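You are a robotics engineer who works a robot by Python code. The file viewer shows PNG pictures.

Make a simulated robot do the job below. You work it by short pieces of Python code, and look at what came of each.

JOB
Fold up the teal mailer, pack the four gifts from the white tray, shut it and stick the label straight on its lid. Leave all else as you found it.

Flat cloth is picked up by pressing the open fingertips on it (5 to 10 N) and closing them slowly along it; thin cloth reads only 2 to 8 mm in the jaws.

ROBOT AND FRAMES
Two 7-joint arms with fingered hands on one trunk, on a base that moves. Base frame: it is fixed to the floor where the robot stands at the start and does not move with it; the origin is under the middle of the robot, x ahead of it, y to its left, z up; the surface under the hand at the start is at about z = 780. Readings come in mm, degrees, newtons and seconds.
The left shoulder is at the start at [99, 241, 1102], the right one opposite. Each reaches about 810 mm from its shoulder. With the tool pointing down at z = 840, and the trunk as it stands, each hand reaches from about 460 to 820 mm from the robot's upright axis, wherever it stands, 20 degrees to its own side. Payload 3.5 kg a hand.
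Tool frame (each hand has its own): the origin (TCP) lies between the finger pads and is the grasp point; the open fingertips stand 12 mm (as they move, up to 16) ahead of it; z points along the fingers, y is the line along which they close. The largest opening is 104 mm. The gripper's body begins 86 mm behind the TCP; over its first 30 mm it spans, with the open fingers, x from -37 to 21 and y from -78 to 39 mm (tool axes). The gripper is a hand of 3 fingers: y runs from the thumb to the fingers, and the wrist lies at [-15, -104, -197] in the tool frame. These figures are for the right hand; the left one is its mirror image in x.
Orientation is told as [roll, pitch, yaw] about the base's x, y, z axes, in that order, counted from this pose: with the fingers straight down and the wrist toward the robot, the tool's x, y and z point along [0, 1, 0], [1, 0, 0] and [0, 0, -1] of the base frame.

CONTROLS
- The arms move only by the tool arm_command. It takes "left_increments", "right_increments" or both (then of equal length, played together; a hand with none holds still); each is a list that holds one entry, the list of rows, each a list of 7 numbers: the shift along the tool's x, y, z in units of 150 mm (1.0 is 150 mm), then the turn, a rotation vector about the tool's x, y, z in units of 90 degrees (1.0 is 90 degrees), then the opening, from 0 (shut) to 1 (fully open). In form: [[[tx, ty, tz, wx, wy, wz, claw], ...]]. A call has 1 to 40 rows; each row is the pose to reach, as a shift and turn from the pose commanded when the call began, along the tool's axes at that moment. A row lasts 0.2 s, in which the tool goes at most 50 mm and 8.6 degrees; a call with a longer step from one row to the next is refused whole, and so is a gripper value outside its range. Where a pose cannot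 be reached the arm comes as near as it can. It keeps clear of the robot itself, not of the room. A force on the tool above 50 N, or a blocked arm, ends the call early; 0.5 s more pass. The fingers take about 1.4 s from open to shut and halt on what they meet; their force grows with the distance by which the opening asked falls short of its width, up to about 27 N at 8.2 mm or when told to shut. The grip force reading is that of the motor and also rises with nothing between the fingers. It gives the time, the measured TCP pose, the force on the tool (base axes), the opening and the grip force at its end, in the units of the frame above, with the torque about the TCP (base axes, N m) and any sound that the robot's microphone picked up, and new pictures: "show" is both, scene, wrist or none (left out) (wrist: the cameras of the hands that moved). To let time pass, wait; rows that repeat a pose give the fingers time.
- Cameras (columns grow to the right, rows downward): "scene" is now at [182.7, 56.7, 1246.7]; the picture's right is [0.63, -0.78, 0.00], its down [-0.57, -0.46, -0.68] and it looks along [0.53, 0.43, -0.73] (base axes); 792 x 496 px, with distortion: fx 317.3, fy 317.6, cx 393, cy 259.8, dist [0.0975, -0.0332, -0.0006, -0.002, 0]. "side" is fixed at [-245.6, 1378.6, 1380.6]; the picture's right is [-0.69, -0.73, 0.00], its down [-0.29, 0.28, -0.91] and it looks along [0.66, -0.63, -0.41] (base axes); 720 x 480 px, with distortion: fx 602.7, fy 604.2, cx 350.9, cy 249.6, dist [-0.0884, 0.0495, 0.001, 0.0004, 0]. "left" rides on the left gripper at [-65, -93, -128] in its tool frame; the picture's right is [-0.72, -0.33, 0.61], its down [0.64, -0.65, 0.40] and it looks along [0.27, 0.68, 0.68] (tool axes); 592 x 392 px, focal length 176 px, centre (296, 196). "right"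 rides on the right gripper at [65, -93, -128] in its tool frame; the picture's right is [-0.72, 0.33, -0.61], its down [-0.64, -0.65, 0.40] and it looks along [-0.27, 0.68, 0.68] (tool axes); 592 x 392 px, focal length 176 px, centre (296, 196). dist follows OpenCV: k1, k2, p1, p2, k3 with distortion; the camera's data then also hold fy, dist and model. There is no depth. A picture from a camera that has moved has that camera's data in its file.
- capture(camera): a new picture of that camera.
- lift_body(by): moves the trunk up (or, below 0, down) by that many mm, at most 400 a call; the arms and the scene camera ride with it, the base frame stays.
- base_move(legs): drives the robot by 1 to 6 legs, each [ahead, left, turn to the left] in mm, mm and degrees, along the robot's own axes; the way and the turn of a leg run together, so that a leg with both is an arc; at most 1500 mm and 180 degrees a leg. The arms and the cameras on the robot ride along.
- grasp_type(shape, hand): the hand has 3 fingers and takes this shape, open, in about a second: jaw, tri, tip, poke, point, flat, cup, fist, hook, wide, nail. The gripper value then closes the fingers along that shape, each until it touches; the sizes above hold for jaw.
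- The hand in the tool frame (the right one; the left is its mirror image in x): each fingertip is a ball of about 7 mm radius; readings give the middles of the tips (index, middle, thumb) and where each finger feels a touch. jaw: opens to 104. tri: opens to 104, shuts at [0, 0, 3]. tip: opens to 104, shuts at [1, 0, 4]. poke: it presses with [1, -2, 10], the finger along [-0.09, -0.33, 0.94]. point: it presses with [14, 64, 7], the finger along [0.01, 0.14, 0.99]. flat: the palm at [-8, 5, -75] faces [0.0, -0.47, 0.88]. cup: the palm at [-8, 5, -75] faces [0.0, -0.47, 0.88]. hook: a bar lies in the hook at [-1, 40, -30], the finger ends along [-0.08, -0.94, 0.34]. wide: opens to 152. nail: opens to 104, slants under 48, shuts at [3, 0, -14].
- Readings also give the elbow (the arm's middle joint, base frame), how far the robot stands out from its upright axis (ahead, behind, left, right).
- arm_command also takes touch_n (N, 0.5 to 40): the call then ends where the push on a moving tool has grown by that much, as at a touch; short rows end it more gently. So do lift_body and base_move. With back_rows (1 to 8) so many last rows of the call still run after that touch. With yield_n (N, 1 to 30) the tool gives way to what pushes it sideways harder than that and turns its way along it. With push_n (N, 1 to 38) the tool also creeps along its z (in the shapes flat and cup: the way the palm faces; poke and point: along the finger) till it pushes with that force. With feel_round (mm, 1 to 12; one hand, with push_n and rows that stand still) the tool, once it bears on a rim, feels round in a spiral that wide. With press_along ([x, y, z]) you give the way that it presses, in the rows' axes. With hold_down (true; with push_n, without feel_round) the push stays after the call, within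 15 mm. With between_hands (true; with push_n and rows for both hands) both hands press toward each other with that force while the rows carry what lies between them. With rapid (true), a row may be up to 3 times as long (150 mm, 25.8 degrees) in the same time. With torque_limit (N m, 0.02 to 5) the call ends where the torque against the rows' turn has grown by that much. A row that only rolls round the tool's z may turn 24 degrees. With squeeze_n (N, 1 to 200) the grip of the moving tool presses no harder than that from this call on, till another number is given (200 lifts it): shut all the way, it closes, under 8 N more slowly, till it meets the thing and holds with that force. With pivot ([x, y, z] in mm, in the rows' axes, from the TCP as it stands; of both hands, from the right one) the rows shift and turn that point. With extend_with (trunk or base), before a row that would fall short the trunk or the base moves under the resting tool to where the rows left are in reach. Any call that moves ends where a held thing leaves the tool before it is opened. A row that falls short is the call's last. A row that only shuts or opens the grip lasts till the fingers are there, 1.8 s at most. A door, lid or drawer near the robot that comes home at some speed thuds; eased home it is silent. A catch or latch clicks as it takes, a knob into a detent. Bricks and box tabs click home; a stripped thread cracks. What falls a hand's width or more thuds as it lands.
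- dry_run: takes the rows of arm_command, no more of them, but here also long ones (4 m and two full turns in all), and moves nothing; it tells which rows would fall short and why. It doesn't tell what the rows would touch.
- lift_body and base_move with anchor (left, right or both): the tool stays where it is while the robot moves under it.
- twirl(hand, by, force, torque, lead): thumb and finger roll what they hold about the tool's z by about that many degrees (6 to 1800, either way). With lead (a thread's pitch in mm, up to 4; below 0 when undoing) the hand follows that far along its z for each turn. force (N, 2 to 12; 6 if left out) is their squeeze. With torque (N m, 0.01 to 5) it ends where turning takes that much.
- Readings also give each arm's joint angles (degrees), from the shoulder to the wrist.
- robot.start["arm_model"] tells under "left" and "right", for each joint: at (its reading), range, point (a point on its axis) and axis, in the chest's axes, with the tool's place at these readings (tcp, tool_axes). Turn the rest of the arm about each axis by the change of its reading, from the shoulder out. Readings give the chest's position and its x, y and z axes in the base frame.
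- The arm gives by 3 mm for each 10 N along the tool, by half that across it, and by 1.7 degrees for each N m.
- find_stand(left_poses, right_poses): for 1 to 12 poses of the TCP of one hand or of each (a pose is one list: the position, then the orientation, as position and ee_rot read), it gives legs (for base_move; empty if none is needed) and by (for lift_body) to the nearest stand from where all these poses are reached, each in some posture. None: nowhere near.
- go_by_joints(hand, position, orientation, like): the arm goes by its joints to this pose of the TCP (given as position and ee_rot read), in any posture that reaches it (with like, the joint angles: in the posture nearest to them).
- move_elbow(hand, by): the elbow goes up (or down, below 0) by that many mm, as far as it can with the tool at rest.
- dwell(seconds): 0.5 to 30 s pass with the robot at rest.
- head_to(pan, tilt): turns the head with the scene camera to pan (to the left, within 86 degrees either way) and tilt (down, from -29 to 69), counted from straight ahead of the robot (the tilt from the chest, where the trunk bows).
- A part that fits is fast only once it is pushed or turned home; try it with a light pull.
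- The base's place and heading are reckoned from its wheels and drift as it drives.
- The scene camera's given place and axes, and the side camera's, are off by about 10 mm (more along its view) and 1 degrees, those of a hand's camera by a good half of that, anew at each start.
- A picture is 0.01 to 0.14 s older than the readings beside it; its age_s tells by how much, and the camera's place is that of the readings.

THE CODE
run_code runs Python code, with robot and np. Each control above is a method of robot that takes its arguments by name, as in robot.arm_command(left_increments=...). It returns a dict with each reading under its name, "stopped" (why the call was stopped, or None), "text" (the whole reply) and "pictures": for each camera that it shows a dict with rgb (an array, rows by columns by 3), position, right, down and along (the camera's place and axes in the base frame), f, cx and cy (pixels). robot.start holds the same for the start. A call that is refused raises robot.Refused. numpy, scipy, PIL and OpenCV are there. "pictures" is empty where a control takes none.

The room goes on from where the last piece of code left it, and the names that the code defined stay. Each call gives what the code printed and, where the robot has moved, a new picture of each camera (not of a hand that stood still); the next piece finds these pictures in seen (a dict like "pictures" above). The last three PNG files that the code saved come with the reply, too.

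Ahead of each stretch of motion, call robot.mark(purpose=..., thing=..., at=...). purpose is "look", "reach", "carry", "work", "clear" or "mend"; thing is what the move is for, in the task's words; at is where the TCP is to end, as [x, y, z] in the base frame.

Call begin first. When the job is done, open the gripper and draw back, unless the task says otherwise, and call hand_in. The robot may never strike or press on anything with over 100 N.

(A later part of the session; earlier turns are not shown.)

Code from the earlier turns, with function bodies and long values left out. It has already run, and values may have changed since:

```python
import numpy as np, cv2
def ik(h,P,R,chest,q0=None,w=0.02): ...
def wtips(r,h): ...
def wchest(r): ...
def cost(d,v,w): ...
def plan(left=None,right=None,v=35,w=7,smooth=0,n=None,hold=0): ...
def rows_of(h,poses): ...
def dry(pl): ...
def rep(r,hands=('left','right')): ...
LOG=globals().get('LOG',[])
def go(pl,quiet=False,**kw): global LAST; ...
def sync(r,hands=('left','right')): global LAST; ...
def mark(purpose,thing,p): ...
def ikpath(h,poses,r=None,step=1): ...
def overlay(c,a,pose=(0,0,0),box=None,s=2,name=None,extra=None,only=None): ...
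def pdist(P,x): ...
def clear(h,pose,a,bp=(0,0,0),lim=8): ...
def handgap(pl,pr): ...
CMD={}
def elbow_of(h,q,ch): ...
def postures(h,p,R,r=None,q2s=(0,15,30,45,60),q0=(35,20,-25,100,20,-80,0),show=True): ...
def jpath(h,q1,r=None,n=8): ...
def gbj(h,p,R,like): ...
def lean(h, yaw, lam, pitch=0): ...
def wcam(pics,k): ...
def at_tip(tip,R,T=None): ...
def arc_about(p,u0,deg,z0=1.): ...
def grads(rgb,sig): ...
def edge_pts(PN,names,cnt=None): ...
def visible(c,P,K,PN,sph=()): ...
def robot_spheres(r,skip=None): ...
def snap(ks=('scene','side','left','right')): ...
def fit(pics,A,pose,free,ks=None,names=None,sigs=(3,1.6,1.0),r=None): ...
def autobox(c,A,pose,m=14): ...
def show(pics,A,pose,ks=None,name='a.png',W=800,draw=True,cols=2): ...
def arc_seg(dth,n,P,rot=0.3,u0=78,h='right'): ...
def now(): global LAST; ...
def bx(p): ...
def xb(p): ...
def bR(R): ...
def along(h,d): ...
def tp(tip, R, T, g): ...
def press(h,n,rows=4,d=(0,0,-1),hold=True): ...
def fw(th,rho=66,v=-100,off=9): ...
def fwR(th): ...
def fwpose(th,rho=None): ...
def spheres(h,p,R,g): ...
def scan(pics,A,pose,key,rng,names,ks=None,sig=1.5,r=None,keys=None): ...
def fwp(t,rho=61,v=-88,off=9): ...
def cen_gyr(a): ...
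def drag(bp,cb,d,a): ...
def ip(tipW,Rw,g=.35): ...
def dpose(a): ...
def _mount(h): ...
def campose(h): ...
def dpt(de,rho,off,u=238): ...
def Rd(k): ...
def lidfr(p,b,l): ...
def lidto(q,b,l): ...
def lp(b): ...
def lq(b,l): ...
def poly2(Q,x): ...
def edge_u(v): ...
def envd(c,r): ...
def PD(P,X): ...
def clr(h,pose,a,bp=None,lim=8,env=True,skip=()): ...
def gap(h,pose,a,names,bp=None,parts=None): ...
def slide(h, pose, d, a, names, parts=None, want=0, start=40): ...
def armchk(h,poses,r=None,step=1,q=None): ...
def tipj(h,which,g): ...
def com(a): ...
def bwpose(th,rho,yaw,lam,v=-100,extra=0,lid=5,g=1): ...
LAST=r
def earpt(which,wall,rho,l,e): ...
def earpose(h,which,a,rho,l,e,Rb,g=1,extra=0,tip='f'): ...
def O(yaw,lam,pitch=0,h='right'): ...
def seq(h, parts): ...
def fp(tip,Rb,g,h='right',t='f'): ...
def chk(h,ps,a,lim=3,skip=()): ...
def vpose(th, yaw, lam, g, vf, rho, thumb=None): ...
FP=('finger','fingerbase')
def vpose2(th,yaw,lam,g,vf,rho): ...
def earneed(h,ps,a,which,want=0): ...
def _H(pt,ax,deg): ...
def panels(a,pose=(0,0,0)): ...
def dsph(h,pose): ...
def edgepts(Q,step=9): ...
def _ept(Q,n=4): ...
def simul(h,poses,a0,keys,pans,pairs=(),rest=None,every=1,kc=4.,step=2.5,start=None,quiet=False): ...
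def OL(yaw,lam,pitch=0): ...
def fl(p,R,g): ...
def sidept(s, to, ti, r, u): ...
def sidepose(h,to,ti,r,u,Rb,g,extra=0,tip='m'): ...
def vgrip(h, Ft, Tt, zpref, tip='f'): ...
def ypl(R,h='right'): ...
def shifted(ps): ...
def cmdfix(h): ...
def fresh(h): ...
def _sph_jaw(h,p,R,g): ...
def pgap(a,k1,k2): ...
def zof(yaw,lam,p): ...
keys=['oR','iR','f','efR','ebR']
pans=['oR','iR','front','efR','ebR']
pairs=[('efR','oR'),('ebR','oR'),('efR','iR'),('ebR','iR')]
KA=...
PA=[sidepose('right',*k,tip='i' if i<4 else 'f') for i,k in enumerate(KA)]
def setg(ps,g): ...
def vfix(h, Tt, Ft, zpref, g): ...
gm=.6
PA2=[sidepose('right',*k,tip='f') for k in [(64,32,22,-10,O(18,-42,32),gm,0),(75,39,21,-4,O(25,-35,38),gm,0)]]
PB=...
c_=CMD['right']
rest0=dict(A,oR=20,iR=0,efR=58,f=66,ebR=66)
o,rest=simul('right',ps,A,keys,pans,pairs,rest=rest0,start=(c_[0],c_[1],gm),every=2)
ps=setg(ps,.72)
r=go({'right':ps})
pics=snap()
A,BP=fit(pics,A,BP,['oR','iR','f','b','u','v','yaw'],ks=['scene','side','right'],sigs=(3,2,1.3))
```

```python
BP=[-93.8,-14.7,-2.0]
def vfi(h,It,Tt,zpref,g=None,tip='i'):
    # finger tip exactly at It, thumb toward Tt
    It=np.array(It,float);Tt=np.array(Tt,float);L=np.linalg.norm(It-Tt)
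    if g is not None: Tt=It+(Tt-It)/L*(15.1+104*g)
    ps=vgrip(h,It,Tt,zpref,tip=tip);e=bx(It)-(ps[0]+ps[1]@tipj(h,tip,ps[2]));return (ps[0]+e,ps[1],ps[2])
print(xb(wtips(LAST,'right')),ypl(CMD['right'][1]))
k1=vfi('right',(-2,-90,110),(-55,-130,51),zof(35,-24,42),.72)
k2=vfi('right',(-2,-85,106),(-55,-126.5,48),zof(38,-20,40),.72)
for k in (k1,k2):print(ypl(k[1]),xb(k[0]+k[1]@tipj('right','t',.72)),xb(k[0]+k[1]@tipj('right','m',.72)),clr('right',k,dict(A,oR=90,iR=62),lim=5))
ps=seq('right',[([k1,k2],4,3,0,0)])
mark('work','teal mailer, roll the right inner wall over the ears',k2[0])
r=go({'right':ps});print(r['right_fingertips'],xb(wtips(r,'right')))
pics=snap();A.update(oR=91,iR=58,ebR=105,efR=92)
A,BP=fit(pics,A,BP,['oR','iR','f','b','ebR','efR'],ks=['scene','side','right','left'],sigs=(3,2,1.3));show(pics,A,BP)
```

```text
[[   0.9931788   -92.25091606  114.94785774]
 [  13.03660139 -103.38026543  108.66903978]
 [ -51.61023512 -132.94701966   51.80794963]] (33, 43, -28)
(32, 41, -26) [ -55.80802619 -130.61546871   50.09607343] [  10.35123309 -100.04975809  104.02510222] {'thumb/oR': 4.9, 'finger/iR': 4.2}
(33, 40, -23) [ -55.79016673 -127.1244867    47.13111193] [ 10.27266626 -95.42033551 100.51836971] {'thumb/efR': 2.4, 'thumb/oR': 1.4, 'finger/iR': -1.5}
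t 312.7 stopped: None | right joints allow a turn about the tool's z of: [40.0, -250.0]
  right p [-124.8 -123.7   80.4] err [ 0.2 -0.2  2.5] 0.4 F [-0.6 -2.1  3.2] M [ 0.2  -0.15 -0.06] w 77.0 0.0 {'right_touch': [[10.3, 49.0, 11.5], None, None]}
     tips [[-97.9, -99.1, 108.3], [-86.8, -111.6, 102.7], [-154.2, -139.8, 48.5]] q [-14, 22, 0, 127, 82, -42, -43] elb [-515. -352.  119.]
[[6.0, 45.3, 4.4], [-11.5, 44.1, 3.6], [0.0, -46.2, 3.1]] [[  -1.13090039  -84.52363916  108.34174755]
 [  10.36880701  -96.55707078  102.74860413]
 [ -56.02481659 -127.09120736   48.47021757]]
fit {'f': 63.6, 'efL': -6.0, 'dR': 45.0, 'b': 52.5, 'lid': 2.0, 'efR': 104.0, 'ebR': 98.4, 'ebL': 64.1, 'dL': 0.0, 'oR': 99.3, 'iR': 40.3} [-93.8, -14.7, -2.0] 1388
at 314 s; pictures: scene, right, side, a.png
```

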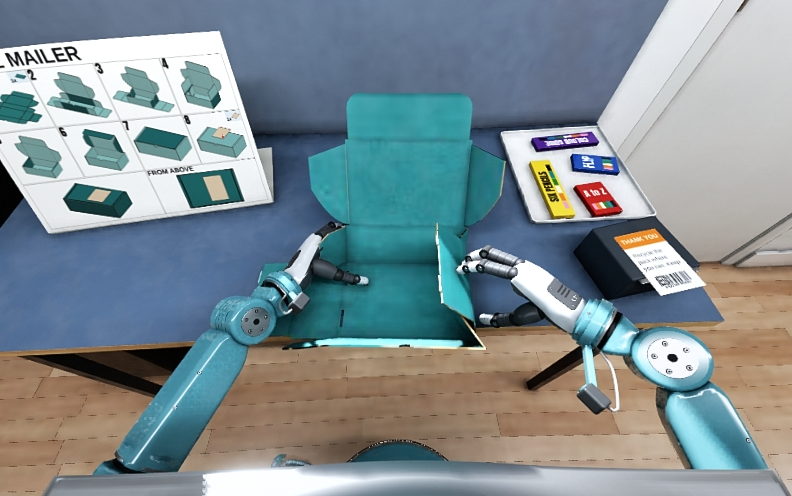

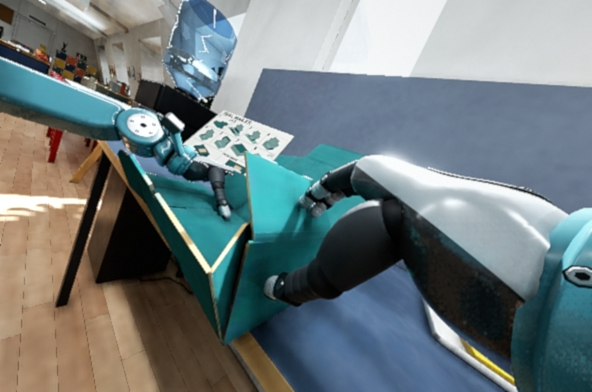

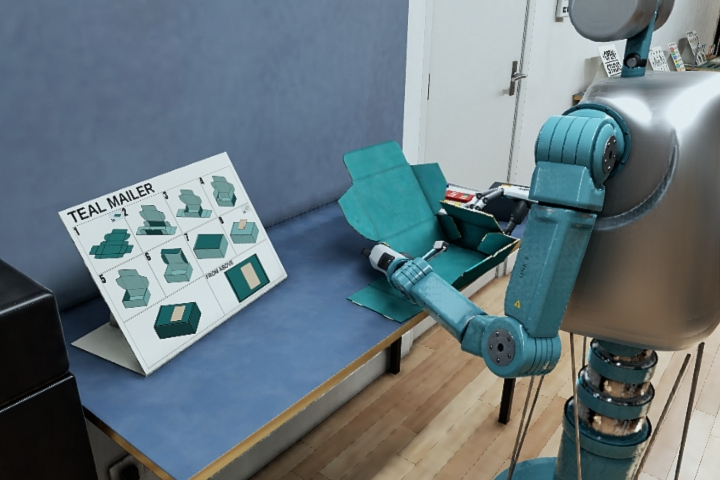

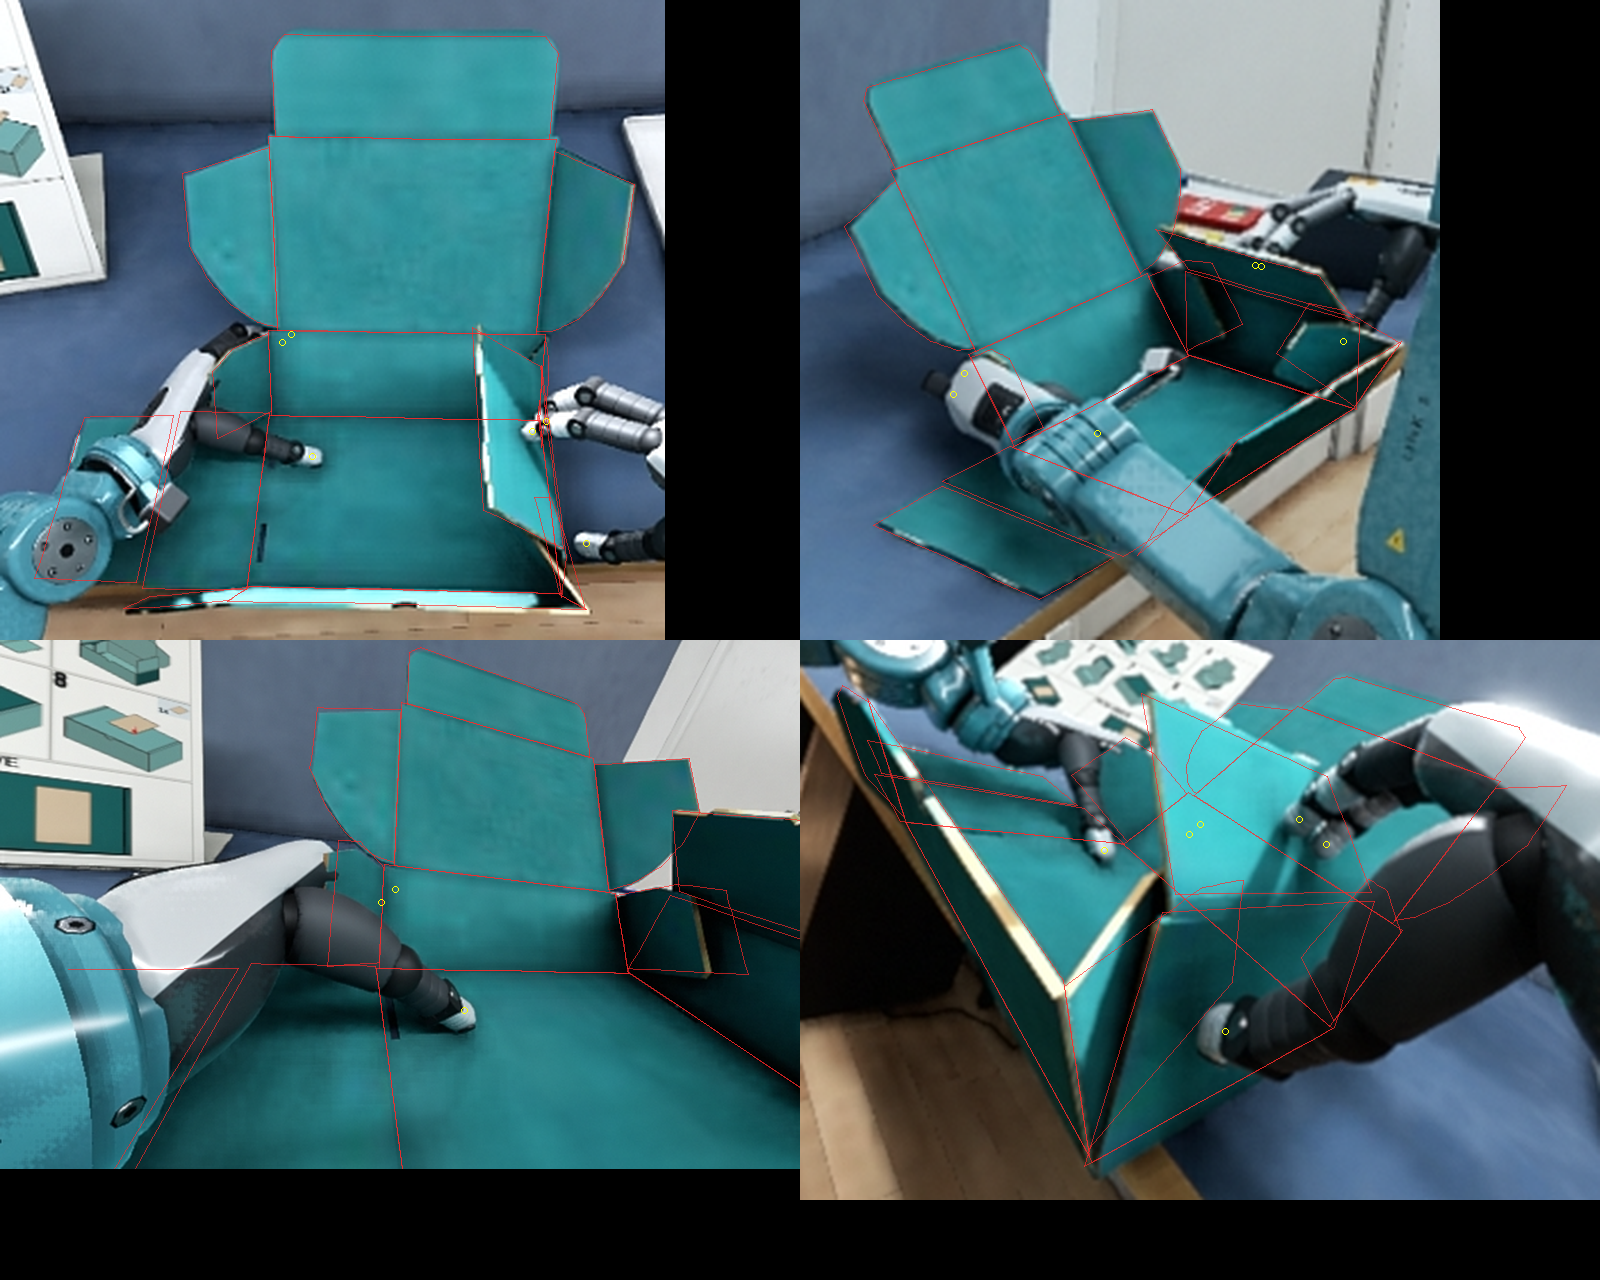

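```python
k1=vfi('right',(-4,-76,117),(-52,-128,53),zof(42,-20,40),.76)
k2=vfi('right',(-8,-68,121),(-46,-127,54),zof(52,-14,42),.8)
k3=vfi('right',(-8,-67,114),(-46,-126.5,48),zof(54,-12,40),.8)
for k in (k1,k2,k3):print(ypl(k[1]),xb(k[0]+k[1]@tipj('right','t',k[2])),xb(k[0]+k[1]@tipj('right','m',k[2])),clr('right',k,dict(A,oR=90,iR=60),lim=5))
ps=seq('right',[([k1,k2,k3],5,3,1,1)]);d=dry({'right':ps})
r=go({'right':ps},touch_n=9);print(r['right_fingertips'],xb(wtips(r,'right')))
pics=snap();A.update(oR=91,iR=56,ebR=112,efR=94)
A,BP=fit(pics,A,BP,['oR','iR','f','b','ebR','efR'],ks=['scene','side','right','left'],sigs=(3,2,1.3));show(pics,A,BP)
```

```text
(42, 42, -20) [ -51.45409028 -127.41477604   53.72307119] [  9.72270593 -84.8977381  112.33442409] {'thumb/oR': 1.7, 'finger/iR': 2.1}
(52, 44, -14) [ -46.56940599 -127.89123062   52.99021087] [  6.88707531 -75.53082659 117.69672289] {'thumb/oR': 2.2, 'finger/iR': 1.6}
(53, 43, -13) [ -46.72139942 -127.63675644   46.7413426 ] [  6.85883163 -74.64112719 110.82536651] {'thumb/oR': 1.9, 'finger/iR': -5.0}
DRY 9 rows: every row is in reach
right fingertips at the last pose, as now bent (base frame): [[487.0, 285.0, 890.0], [503.0, 278.0, 887.0], [456.0, 227.0, 829.0]]
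t 318.7 stopped: None | right joints allow a turn about the tool's z of: [60.0, -250.0]
  right p [-123.6 -113.7   84.3] err [-1.   0.6  2.1] 0.2 F [-0.1 -1.9  3.4] M [ 0.17 -0.03 -0.01] w 84.8 0.1 {'right_touch': [[10.4, 52.7, 9.5], None, None]}
     tips [[-104.8, -78.3, 117.8], [-90.1, -88.9, 112.7], [-145.4, -138.8, 48.6]] q [-6, 26, -3, 122, 92, -50, -56] elb [-480. -372.  118.]
[[7.1, 51.6, 4.0], [-11.5, 48.9, 4.3], [0.3, -48.7, 3.6]] [[  -8.77231995  -63.96908056  117.80876215]
 [   6.26561924  -74.0206889   112.6935344 ]
 [ -47.27833774 -125.8549383    48.57064255]]
fit {'f': 62.9, 'efL': -6.0, 'dR': 45.0, 'b': 52.5, 'lid': 2.0, 'efR': 132.2, 'ebR': 110.8, 'ebL': 64.1, 'dL': 0.0, 'oR': 99.9, 'iR': 48.2} [-93.8, -14.7, -2.0] 1316
at 320 s; pictures: scene, right, side, a.png
```

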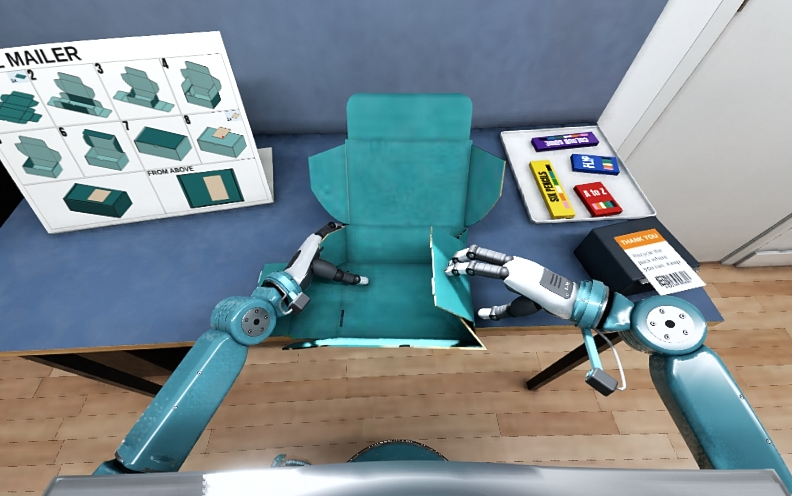

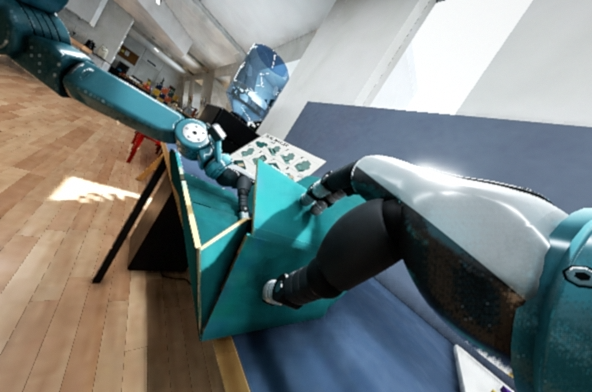

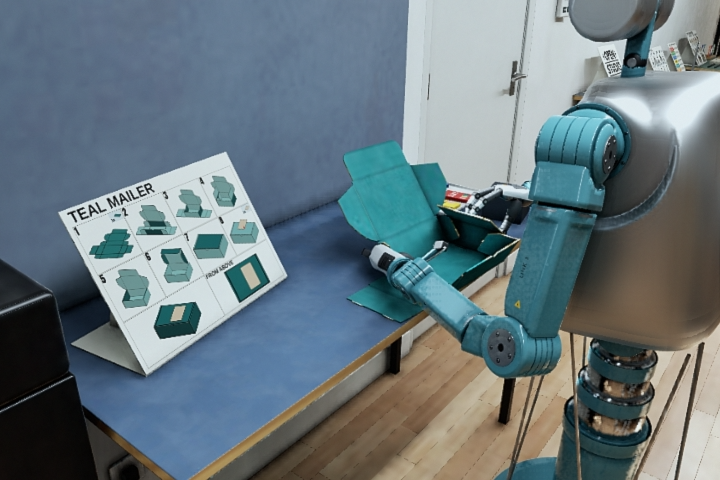

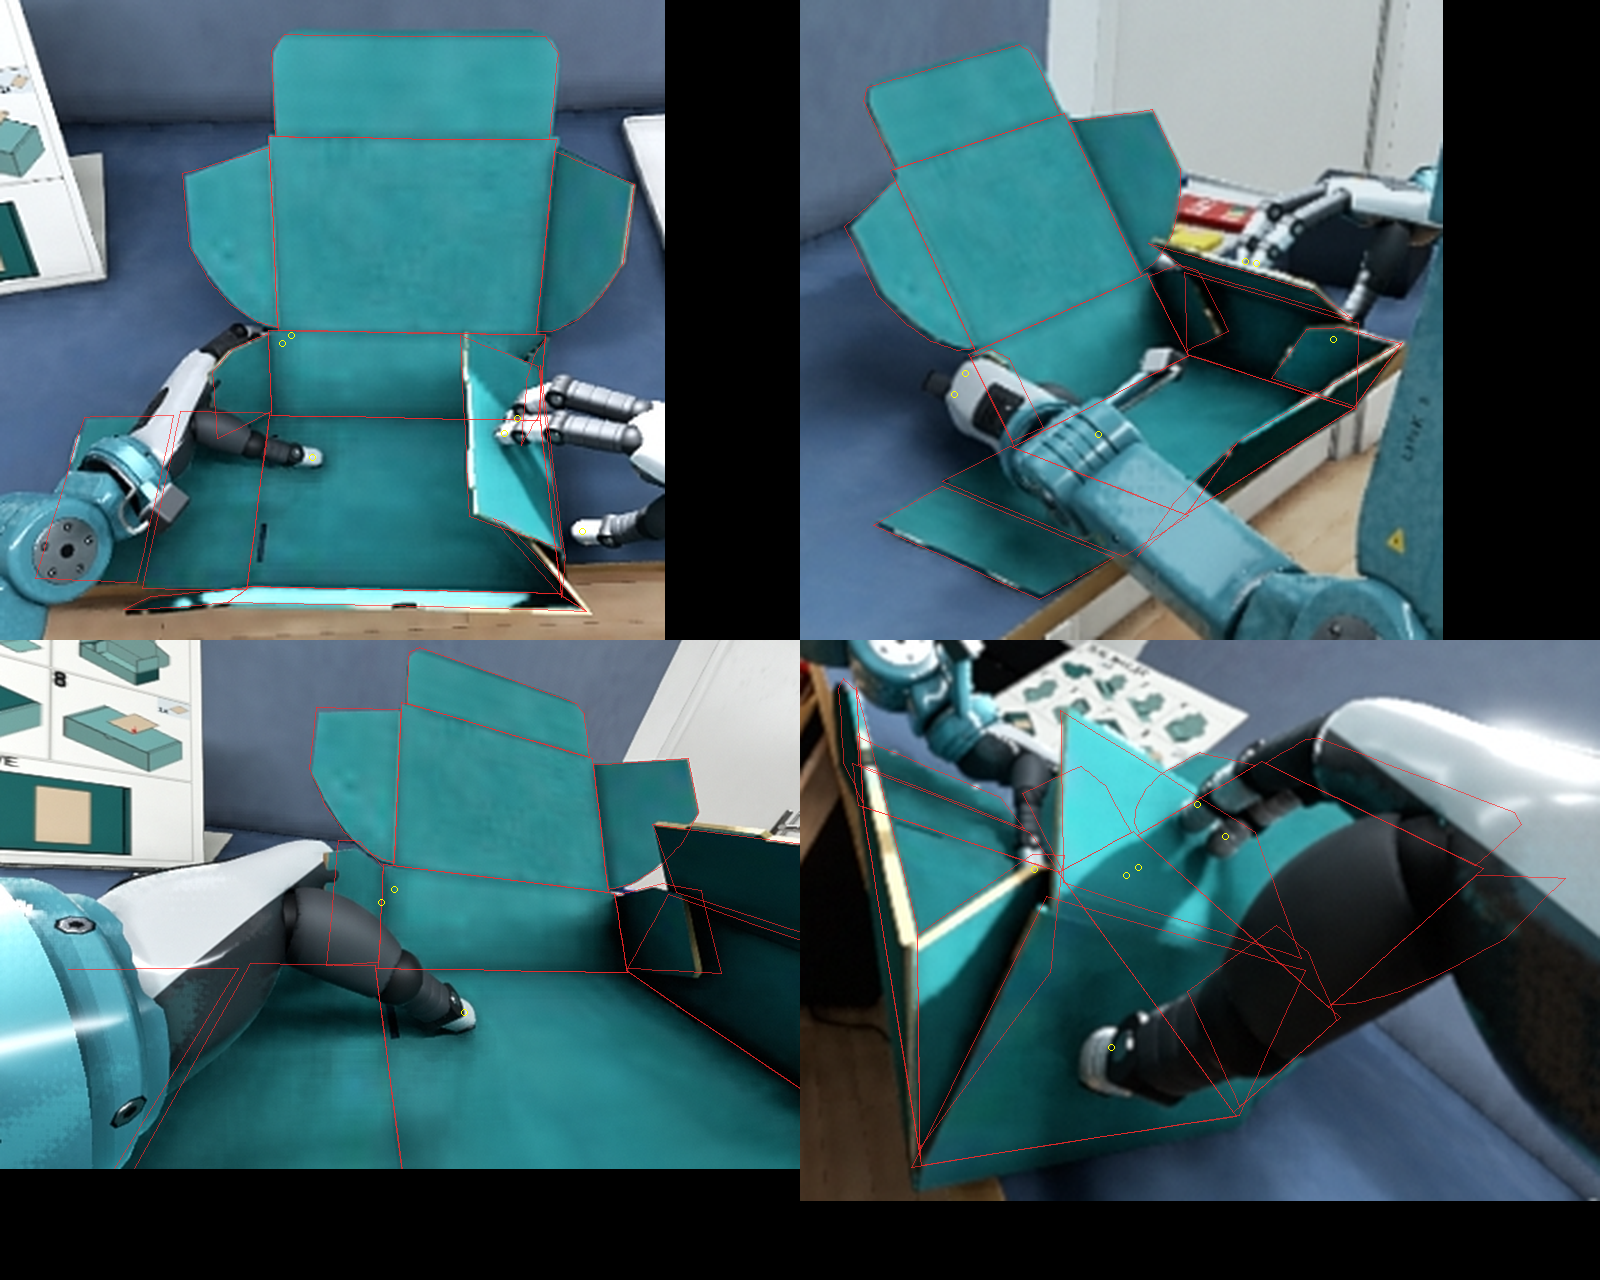

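```python
k1=vfi('right',(-8,-78,120.5),(-46,-127,52),zof(52,-14,42),.8)
print(ypl(k1[1]),xb(k1[0]+k1[1]@tipj('right','t',k1[2])))
r=go({'right':seq('right',[([k1],4,3,0,0)])});print(xb(wtips(r,'right')))
pm,Rm=campose('left');CMD['left']=(pm,Rm,1)
yv=Rm[:,1].copy();yv[2]=0;yv/=np.linalg.norm(yv)
mark('work','teal mailer, draw the back wall upright',pm-yv*13)
rows=[(pm-yv*13*t,Rm,1-.27*t) for t in (.12,.28,.46,.64,.82,.94,1,1)]
r=go({'left':rows},push_n=16,press_along=along('left',(0,0,-1)),hold_down=True);rep(r,('right',));print(r['left_fingertips'],xb(wtips(r,'left')))
pics=snap();A['b']=scan(pics,A,BP,'b',np.arange(52,88,1.),['lid','tuck','back','dR','dL']);A.update(oR=92,iR=50,ebR=100,efR=96)
A,BP=fit(pics,A,BP,['oR','iR','f','b','u','v','yaw'],ks=['scene','side','right'],sigs=(3,2,1.3));show(pics,A,BP)
```

```text
(47, 47, -18) [ -48.50175183 -130.23224508   47.48431215]
t 323.4 stopped: None | right joints allow a turn about the tool's z of: [60.0, -230.0]
  right p [-125.3 -120.3   85.2] err [-1.4  1.  -0.3] 0.2 F [-0.9 -1.4  1.4] M [ 0.07 -0.04  0.01] w 83.7 0.0 {'right_touch': [[10.1, 53.1, 11.3], None, None]}
     tips [[-106.4, -91.6, 119.5], [-92.1, -100.8, 115.3], [-147.9, -140.7, 47.0]] q [-10, 23, 0, 120, 99, -50, -62] elb [-494. -359.  115.]
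[[  -9.91904515  -77.27694292  119.51880395]
 [   4.69717533  -85.95657539  115.31403535]
 [ -49.64090993 -127.83638909   47.04249153]]
t 328.6 stopped: None | left joints allow a turn about the tool's z of: [10.0, -20.0]
  left p [-20.9  70.6  17.8] err [0. 0. 0.] 0.0 F [ 3.6 -3.6 14.1] M [-0.32  0.62  0.2 ] w 78.5 0.0 {'left_still pressing with': 16, 'left_touch': [None, None, [-4.8, -51.1, 8.7]]}
     tips [[23.4, 72.3, 32.1], [24.0, 81.7, 18.6], [-67.1, 54.6, 14.0]] q [2, 16, -18, 106, 45, -21, 24] elb [-436.  316.   93.]
t 328.6 stopped: None | left joints allow a turn about the tool's z of: [10.0, -20.0]
  right p [-126.  -122.4   86.7] err [-2.1 -1.1  1.2] 0.2 F [ 0.3 -0.6  1.9] M [ 0.12 -0.07  0.01] w 83.4 0.0 {'right_touch': [[8.7, 51.9, 10.3], None, None]}
     tips [[-106.4, -93.1, 121.1], [-92.8, -102.8, 116.7], [-148.6, -142.9, 48.6]] q [-10, 23, 0, 120, 99, -50, -62] elb [-494. -359.  115.]
[[-5.5, 46.1, 4.3], [10.9, 44.8, 4.0], [-11.4, -47.7, 1.1]] [[114.12404447  91.00186774  32.08933883]
 [114.36290779 100.44632199  18.61769349]
 [ 24.23070582  70.17448208  13.95380265]]
scan b [(65.0, 128), (87.0, 2)]
fit {'f': 61.1, 'efL': -6.0, 'dR': 45.0, 'b': 61.1, 'lid': 2.0, 'efR': 96.0, 'ebR': 100.0, 'ebL': 64.1, 'dL': 0.0, 'oR': 96.8, 'iR': 43.3} [-102.31, -19.74, -2.21] 1124
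at 329 s; pictures: scene, right, left, side, a.png
```

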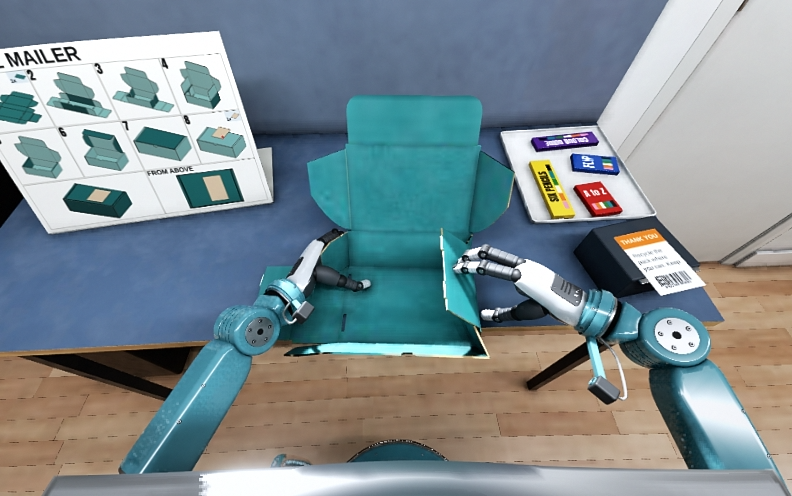

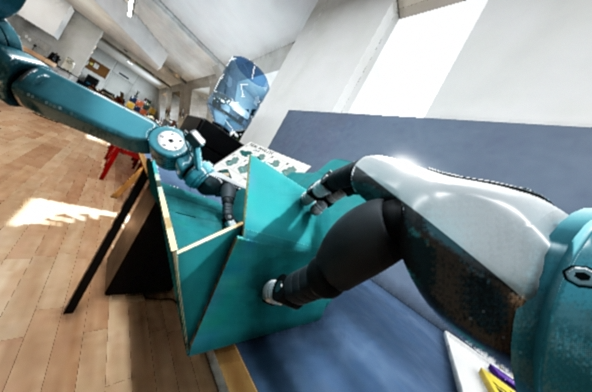

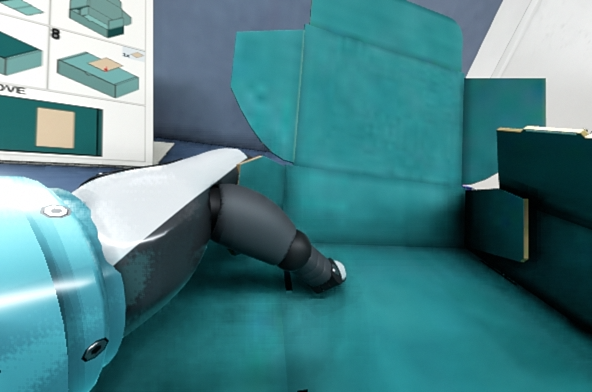

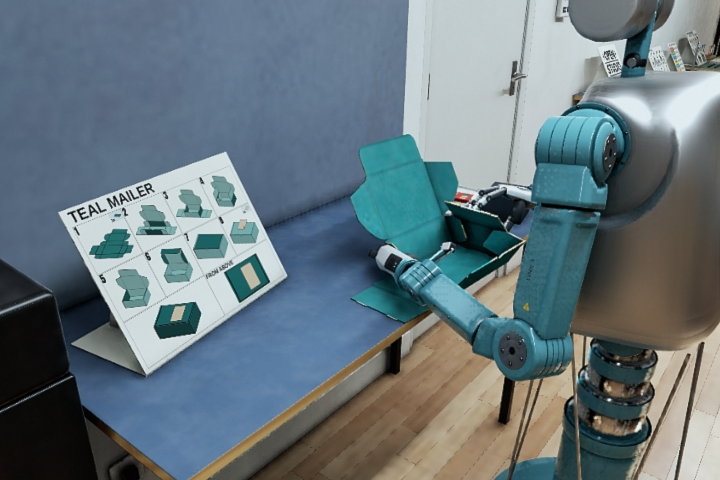

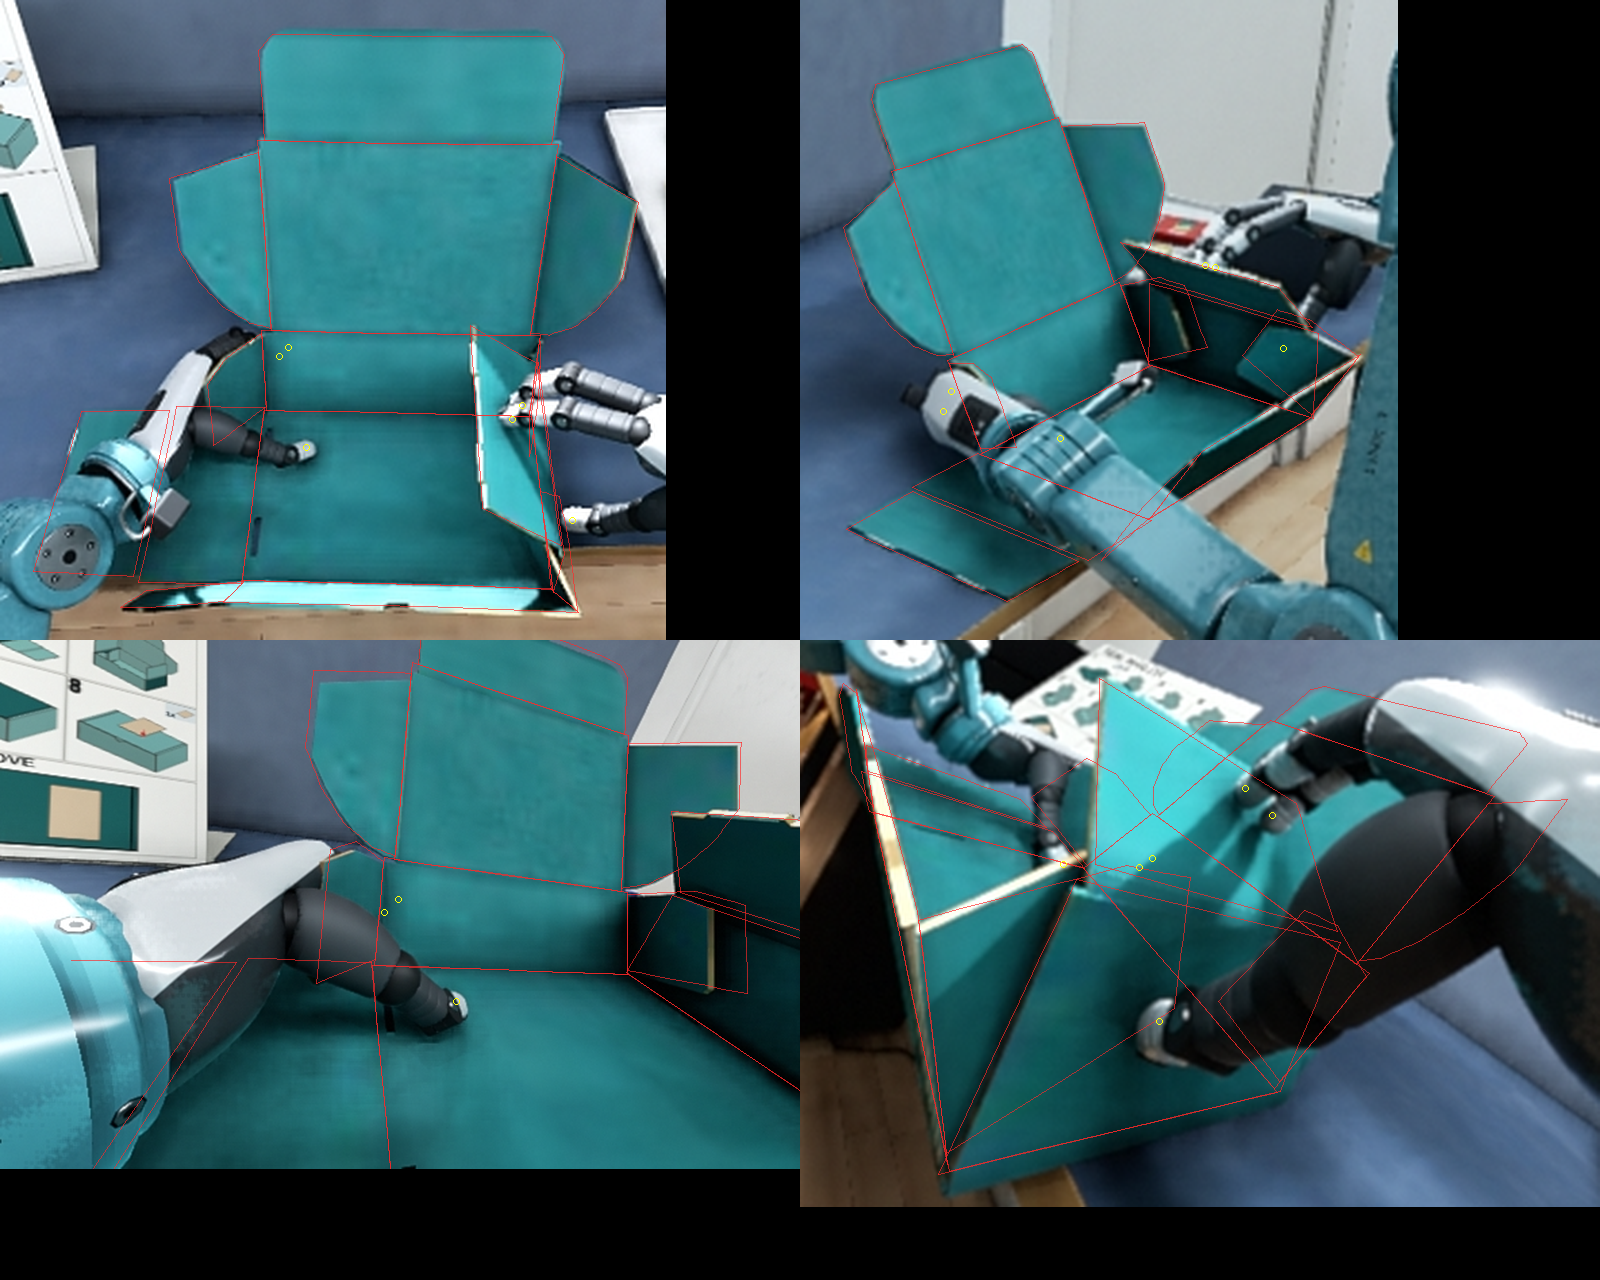

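```python
k1=vfi('right',(-4,-80,121.5),(-44,-128,50),zof(50,-14,42),.8)
r=go({'right':seq('right',[([k1],4,3,0,0)])});print(xb(wtips(r,'right')))
pm,Rm=campose('left');CMD['left']=(pm,Rm,.73)
mark('work','teal mailer, draw the back wall upright',pm)
rows=[(pm,Rm,g_) for g_ in (.66,.58,.5,.46,.46)]
r=go({'left':rows},push_n=16,press_along=along('left',(0,0,-1)),hold_down=True);rep(r,('right',));print(r['left_fingertips'],xb(wtips(r,'left')))
pics=snap();A.update(oR=91,iR=45,ebR=105,efR=94)
A['b']=scan(pics,A,BP,'b',np.arange(58,90,1.),['lid','tuck','back','dR','dL'])
A,BP=fit(pics,A,BP,['oR','iR','f','b','u','v','yaw'],ks=['scene','side','right'],sigs=(4,2.5,1.3));show(pics,A,BP)
```

```text
t 329.7 stopped: None | right joints allow a turn about the tool's z of: [60.0, -220.0]
  right p [-130.  -126.6   87.3] err [-0.6  0.6  1.4] 0.3 F [-0.1 -1.4  1.4] M [ 0.1  -0.   -0.06] w 83.0 0.1 {'right_touch': [[9.7, 51.5, 10.6], None, None]}
     tips [[-110.6, -98.8, 121.8], [-96.5, -108.5, 117.9], [-153.0, -145.9, 48.8]] q [-12, 22, 2, 121, 100, -49, -64] elb [-505. -357.  119.]
[[  -5.267934    -79.29817229  121.77122963]
 [   9.22698291  -88.49479499  117.86744751]
 [ -45.79871139 -128.06419066   48.77341092]]
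t 333.4 stopped: None | left joints allow a turn about the tool's z of: [290.0, -20.0]
  left p [-19.6  74.4   8.3] err [0. 0. 0.] 0.0 F [ 3.4  2.7 18.1] M [-0.23  0.02  0.04] w 46.9 0.0 {'left_mean force': [0.09, 0.84, 13.16], 'left_still pressing with': 16, 'left_touch': [None, [15.8, 32.9, 12.0], [-8.6, -25.8, 11.1]]}
     tips [[9.2, 73.5, 18.4], [15.2, 83.3, 6.4], [-44.2, 60.4, 9.9]] q [2, 19, -21, 103, 47, -17, 22] elb [-434.  330.   98.]
t 333.4 stopped: None | left joints allow a turn about the tool's z of: [290.0, -20.0]
  right p [-130.3 -126.6   87.3] err [-0.9  0.6  1.4] 0.1 F [ 0.2 -0.7  0.7] M [ 0.07 -0.06 -0.02] w 82.3 0.2 {'right_mean force': [0.04, -1.51, 0.85], 'right_touch': [[9.9, 53.0, 9.6], None, None]}
     tips [[-110.9, -98.6, 122.8], [-96.9, -108.6, 118.0], [-153.2, -145.8, 48.7]] q [-12, 22, 2, 121, 100, -49, -64] elb [-505. -357.  119.]
[[-4.7, 29.9, 4.2], [11.4, 33.8, 4.5], [-12.7, -25.2, 2.8]] [[107.84353569  97.50877445  18.38837925]
 [113.40899451 107.47374127   6.37858724]
 [ 54.93902974  82.30427325   9.90861546]]
scan b [(60.0, 251), (89.0, 42), (75.0, 14)]
fit {'f': 62.0, 'efL': -6.0, 'dR': 45.0, 'b': 59.8, 'lid': 2.0, 'efR': 94.0, 'ebR': 105.0, 'ebL': 64.1, 'dL': 0.0, 'oR': 98.1, 'iR': 36.8} [-103.01, -22.09, -2.37] 1163
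at 333 s; pictures: scene, right, left, side, a.png
```

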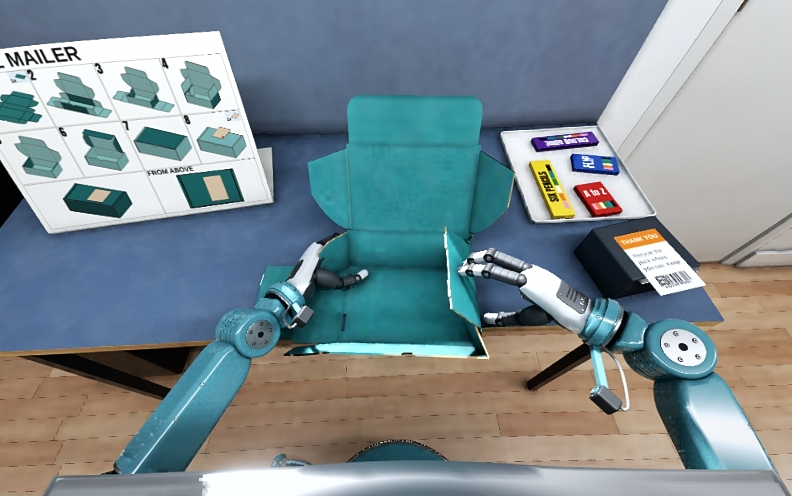

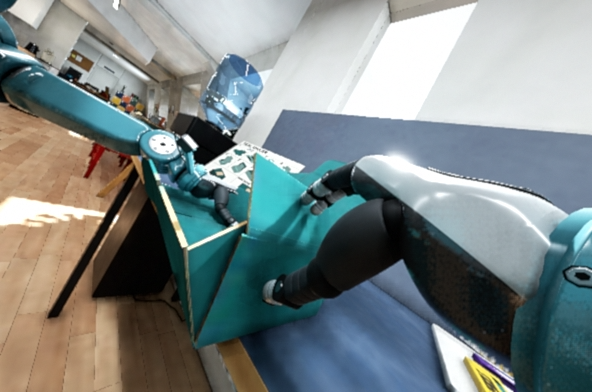

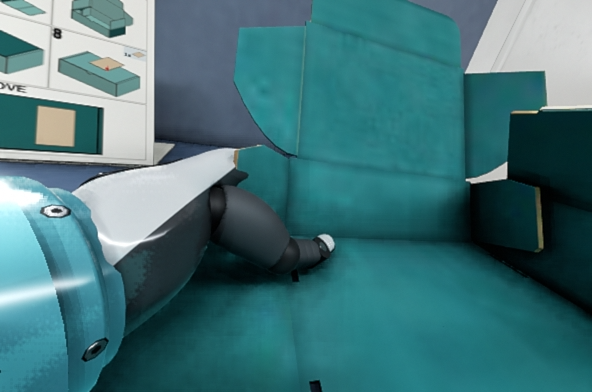

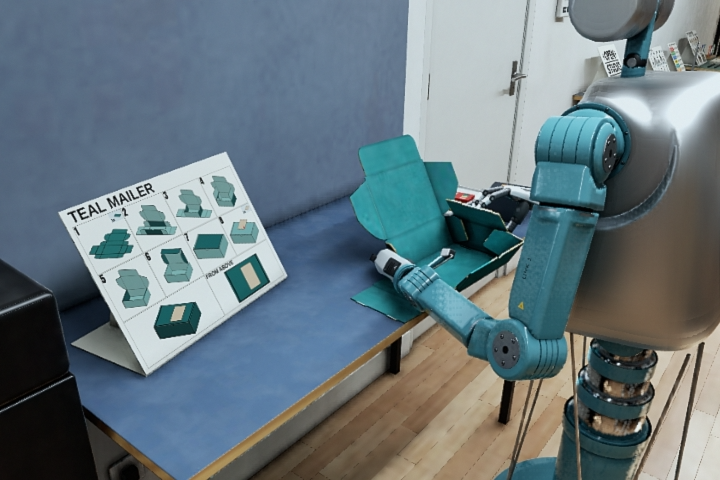

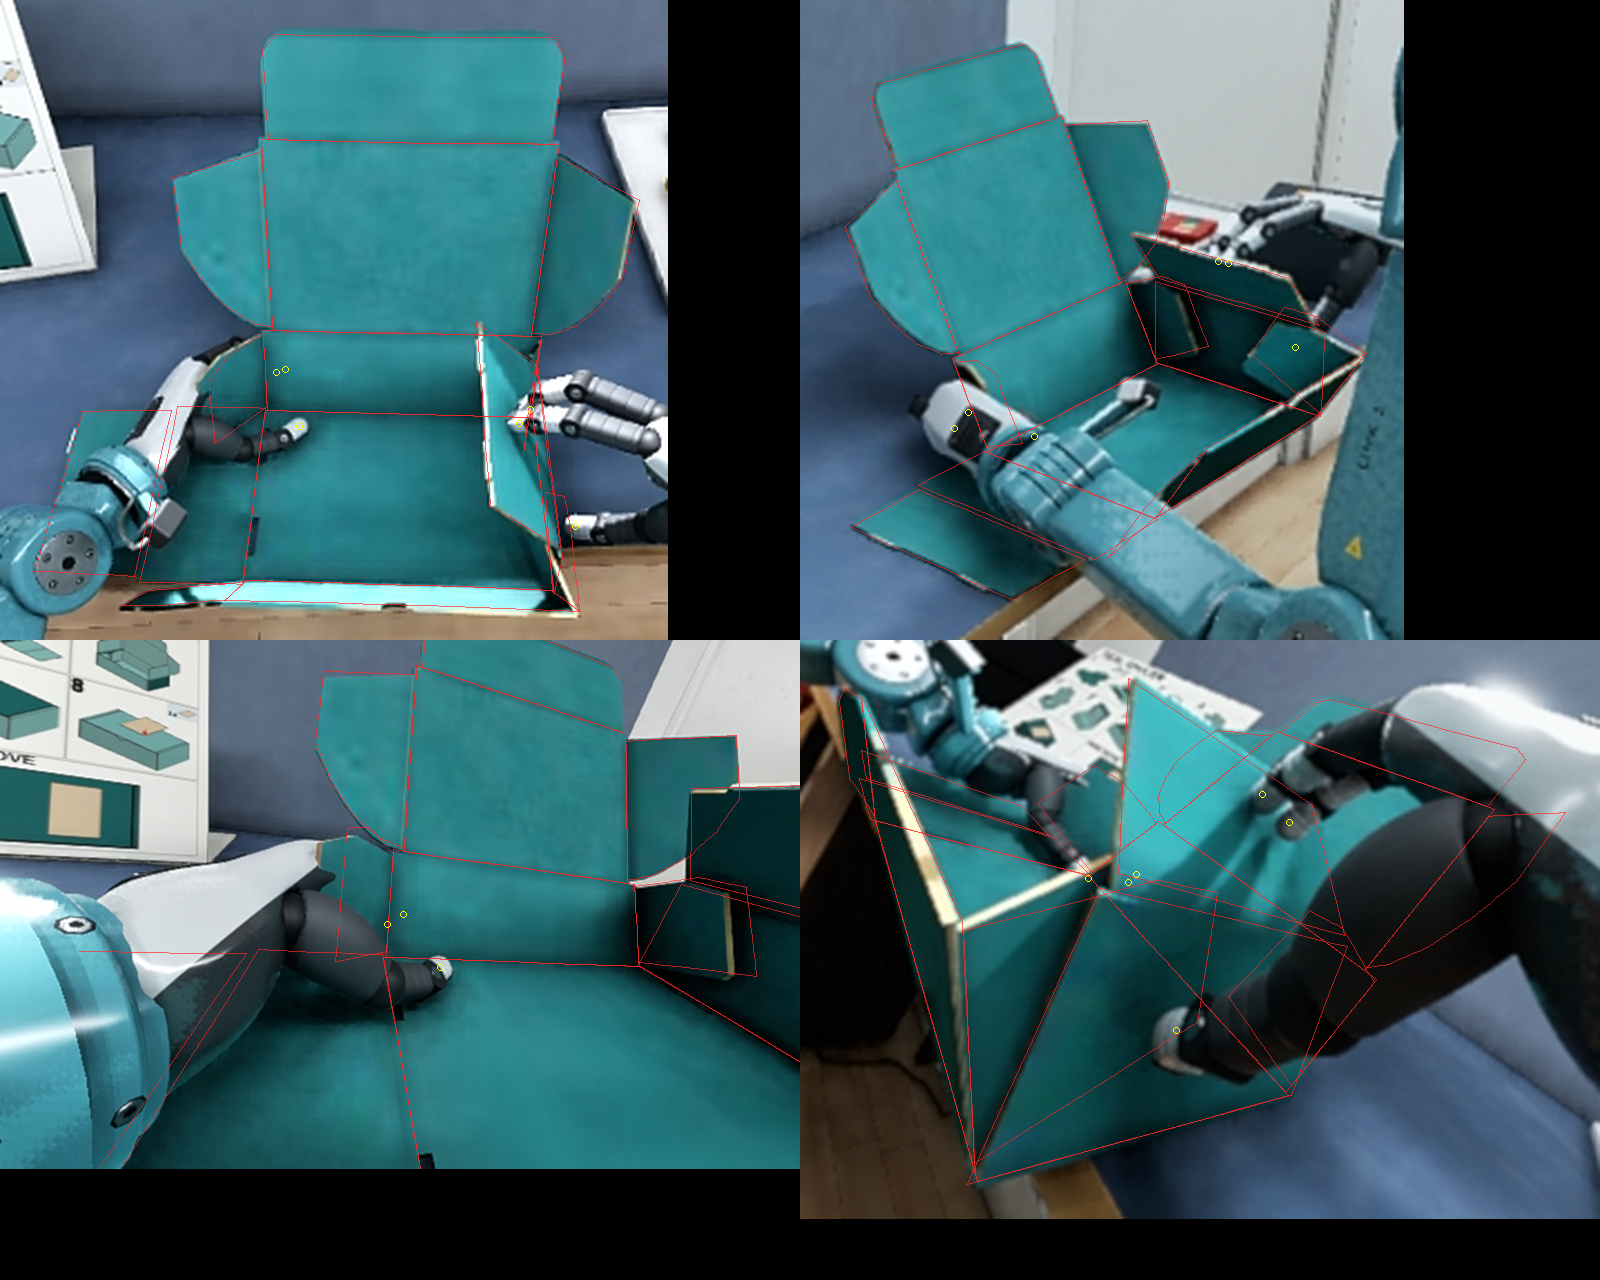

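```python
pm,Rm=campose('left');print(xb(pm),ypl(Rm,'left'))
Tt=np.array(LAST['left_fingertips'][2]);T0=xb(pm+Rm@Tt);print('thumb',T0)
print(clr('left',(pm,Rm,.46),A,lim=10))
def need(h,ps,a,key,names,parts,rng):
    for v in rng:
        aa=dict(a,**{key:v})
        if gap(h,ps,aa,names,parts=parts)>-.5 and gap(h,ps,dict(a,**{key:v+2}),names,parts=parts)>gap(h,ps,aa,names,parts=parts):return v
    return None
res=[];q0=np.array(LAST['left_joint angles']);ch=wchest(LAST)
for yaw in (-6,3,12,21):
 for pt in (20,26,32,38):
  for lam in (-36,-44,-52):
    Rb=OL(yaw,lam,pt);ps=tp(T0,Rb,Tt,.46)
    b=need('left',ps,A,'b',['back'],FP,np.arange(60,104,2.))
    if b is None:continue
    a=dict(A,b=b);eb=need('left',ps,a,'ebL',['ebL'],FP,np.arange(64,140,4.));a['ebL']=eb or 64
    q,e=ik('left',ps[0],ps[1],ch,q0)
    res.append((yaw,pt,lam,b,eb,round(gap('left',ps,a,['ebL'],parts=('thumb','thumbbase','palm'))),round(gap('left',ps,a,['dL','lid'])),round(gap('left',ps,a,['efL','front'])),round(min(envd(c,r_)['table'] for c,r_,n in spheres('left',*ps) if n in('wrist','collar','palm'))),round(q[4]),round(q[5])))
print('yaw pitch lean b ear earclr flapclr frontclr table q5 q6')
for x in res:print(*x)
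```

```text
[ 78.27311666 100.20670121   7.71197435] (13, 17, -57)
thumb [54.23251837 85.2472982   9.27271003]
{'thumb/base': -8.6, 'thumbbase/base': 6.0, 'finger/back': 0.6, 'fingerbase/back': 6.6, 'thumb/ebL': 4.0, 'thumbbase/ebL': -12.8, 'finger/ebL': 0.6, 'fingerbase/ebL': 5.3, 'thumb/oL': 0.0, 'thumbbase/oL': 4.1, 'thumb/table': -7.5, 'thumbbase/table': 6.3, 'finger/table': -1.3}
yaw pitch lean b ear earclr flapclr frontclr table q5 q6
-6 20 -36 80.0 64.0 -15 -10 52 58 38 -33
-6 20 -44 72.0 64.0 -15 -3 54 46 57 -24
-6 20 -52 66.0 64.0 -11 5 55 27 81 -31
-6 26 -36 84.0 64.0 -15 -12 36 53 39 -25
-6 26 -44 78.0 76.0 -12 -4 39 37 58 -11
-6 26 -52 72.0 64.0 -11 4 41 16 87 -35
-6 32 -36 88.0 88.0 -9 -13 21 41 41 -15
-6 32 -44 84.0 84.0 -9 -5 24 23 83 -20
-6 32 -52 76.0 64.0 -11 3 28 3 36 14
-6 38 -36 92.0 64.0 -15 -13 6 26 40 -5
-6 38 -44 88.0 64.0 -14 -5 11 9 39 8
-6 38 -52 82.0 64.0 -11 2 16 -10 30 20
3 20 -36 78.0 76.0 -15 -5 33 58 24 -36
3 20 -44 72.0 64.0 -16 5 30 46 38 -27
3 20 -52 66.0 64.0 -15 13 35 27 57 -14
3 26 -36 84.0 64.0 -18 -7 17 53 25 -28
3 26 -44 78.0 76.0 -12 2 19 37 40 -19
3 26 -52 74.0 84.0 -10 10 28 16 52 -2
3 32 -36 90.0 64.0 -18 -8 2 46 27 -20
3 32 -44 84.0 64.0 -16 0 9 25 41 -9
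3 32 -52 80.0 64.0 -15 7 16 4 44 6
3 38 -36 96.0 88.0 -10 -11 -11 34 30 -10
3 38 -44 88.0 64.0 -16 -2 1 14 39 0
3 38 -52 84.0 84.0 -10 5 3 -8 38 13
12 20 -36 76.0 72.0 -13 3 18 58 12 -37
12 20 -44 72.0 64.0 -11 12 10 46 25 -30
12 20 -52 68.0 64.0 -17 18 7 30 40 -19
12 26 -36 82.0 64.0 -8 0 3 53 14 -29
12 26 -44 78.0 76.0 -15 8 -4 40 28 -22
12 26 -52 74.0 84.0 -11 15 -1 21 42 -11
12 32 -36 88.0 76.0 -16 -3 -11 47 17 -20
12 32 -44 84.0 64.0 -11 5 -16 33 30 -13
12 32 -52 80.0 64.0 -16 11 -6 12 42 -1
12 38 -36 98.0 64.0 -7 -10 -23 37 21 -11
12 38 -44 90.0 64.0 -12 1 -24 24 32 -4
12 38 -52 86.0 72.0 -15 8 -8 4 39 7
21 20 -36 74.0 64.0 -13 11 8 58 1 -35
21 20 -44 70.0 64.0 -7 19 -4 46 15 -29
21 20 -52 66.0 64.0 -7 25 -15 30 29 -21
21 26 -36 82.0 64.0 -9 6 -5 53 5 -26
21 26 -44 76.0 72.0 -9 15 -16 40 18 -21
21 26 -52 74.0 84.0 -12 20 -24 24 32 -13
21 32 -36 88.0 68.0 -5 1 -16 47 10 -18
21 32 -44 84.0 64.0 -10 9 -25 33 22 -13
21 32 -52 80.0 64.0 -6 16 -30 17 34 -4
21 38 -36 96.0 64.0 -2 -4 -23 38 15 -9
21 38 -44 92.0 64.0 -7 3 -29 24 26 -4
21 38 -52 86.0 64.0 -5 11 -28 10 35 5
at 333 s; pictures: none, as the robot has not moved
```

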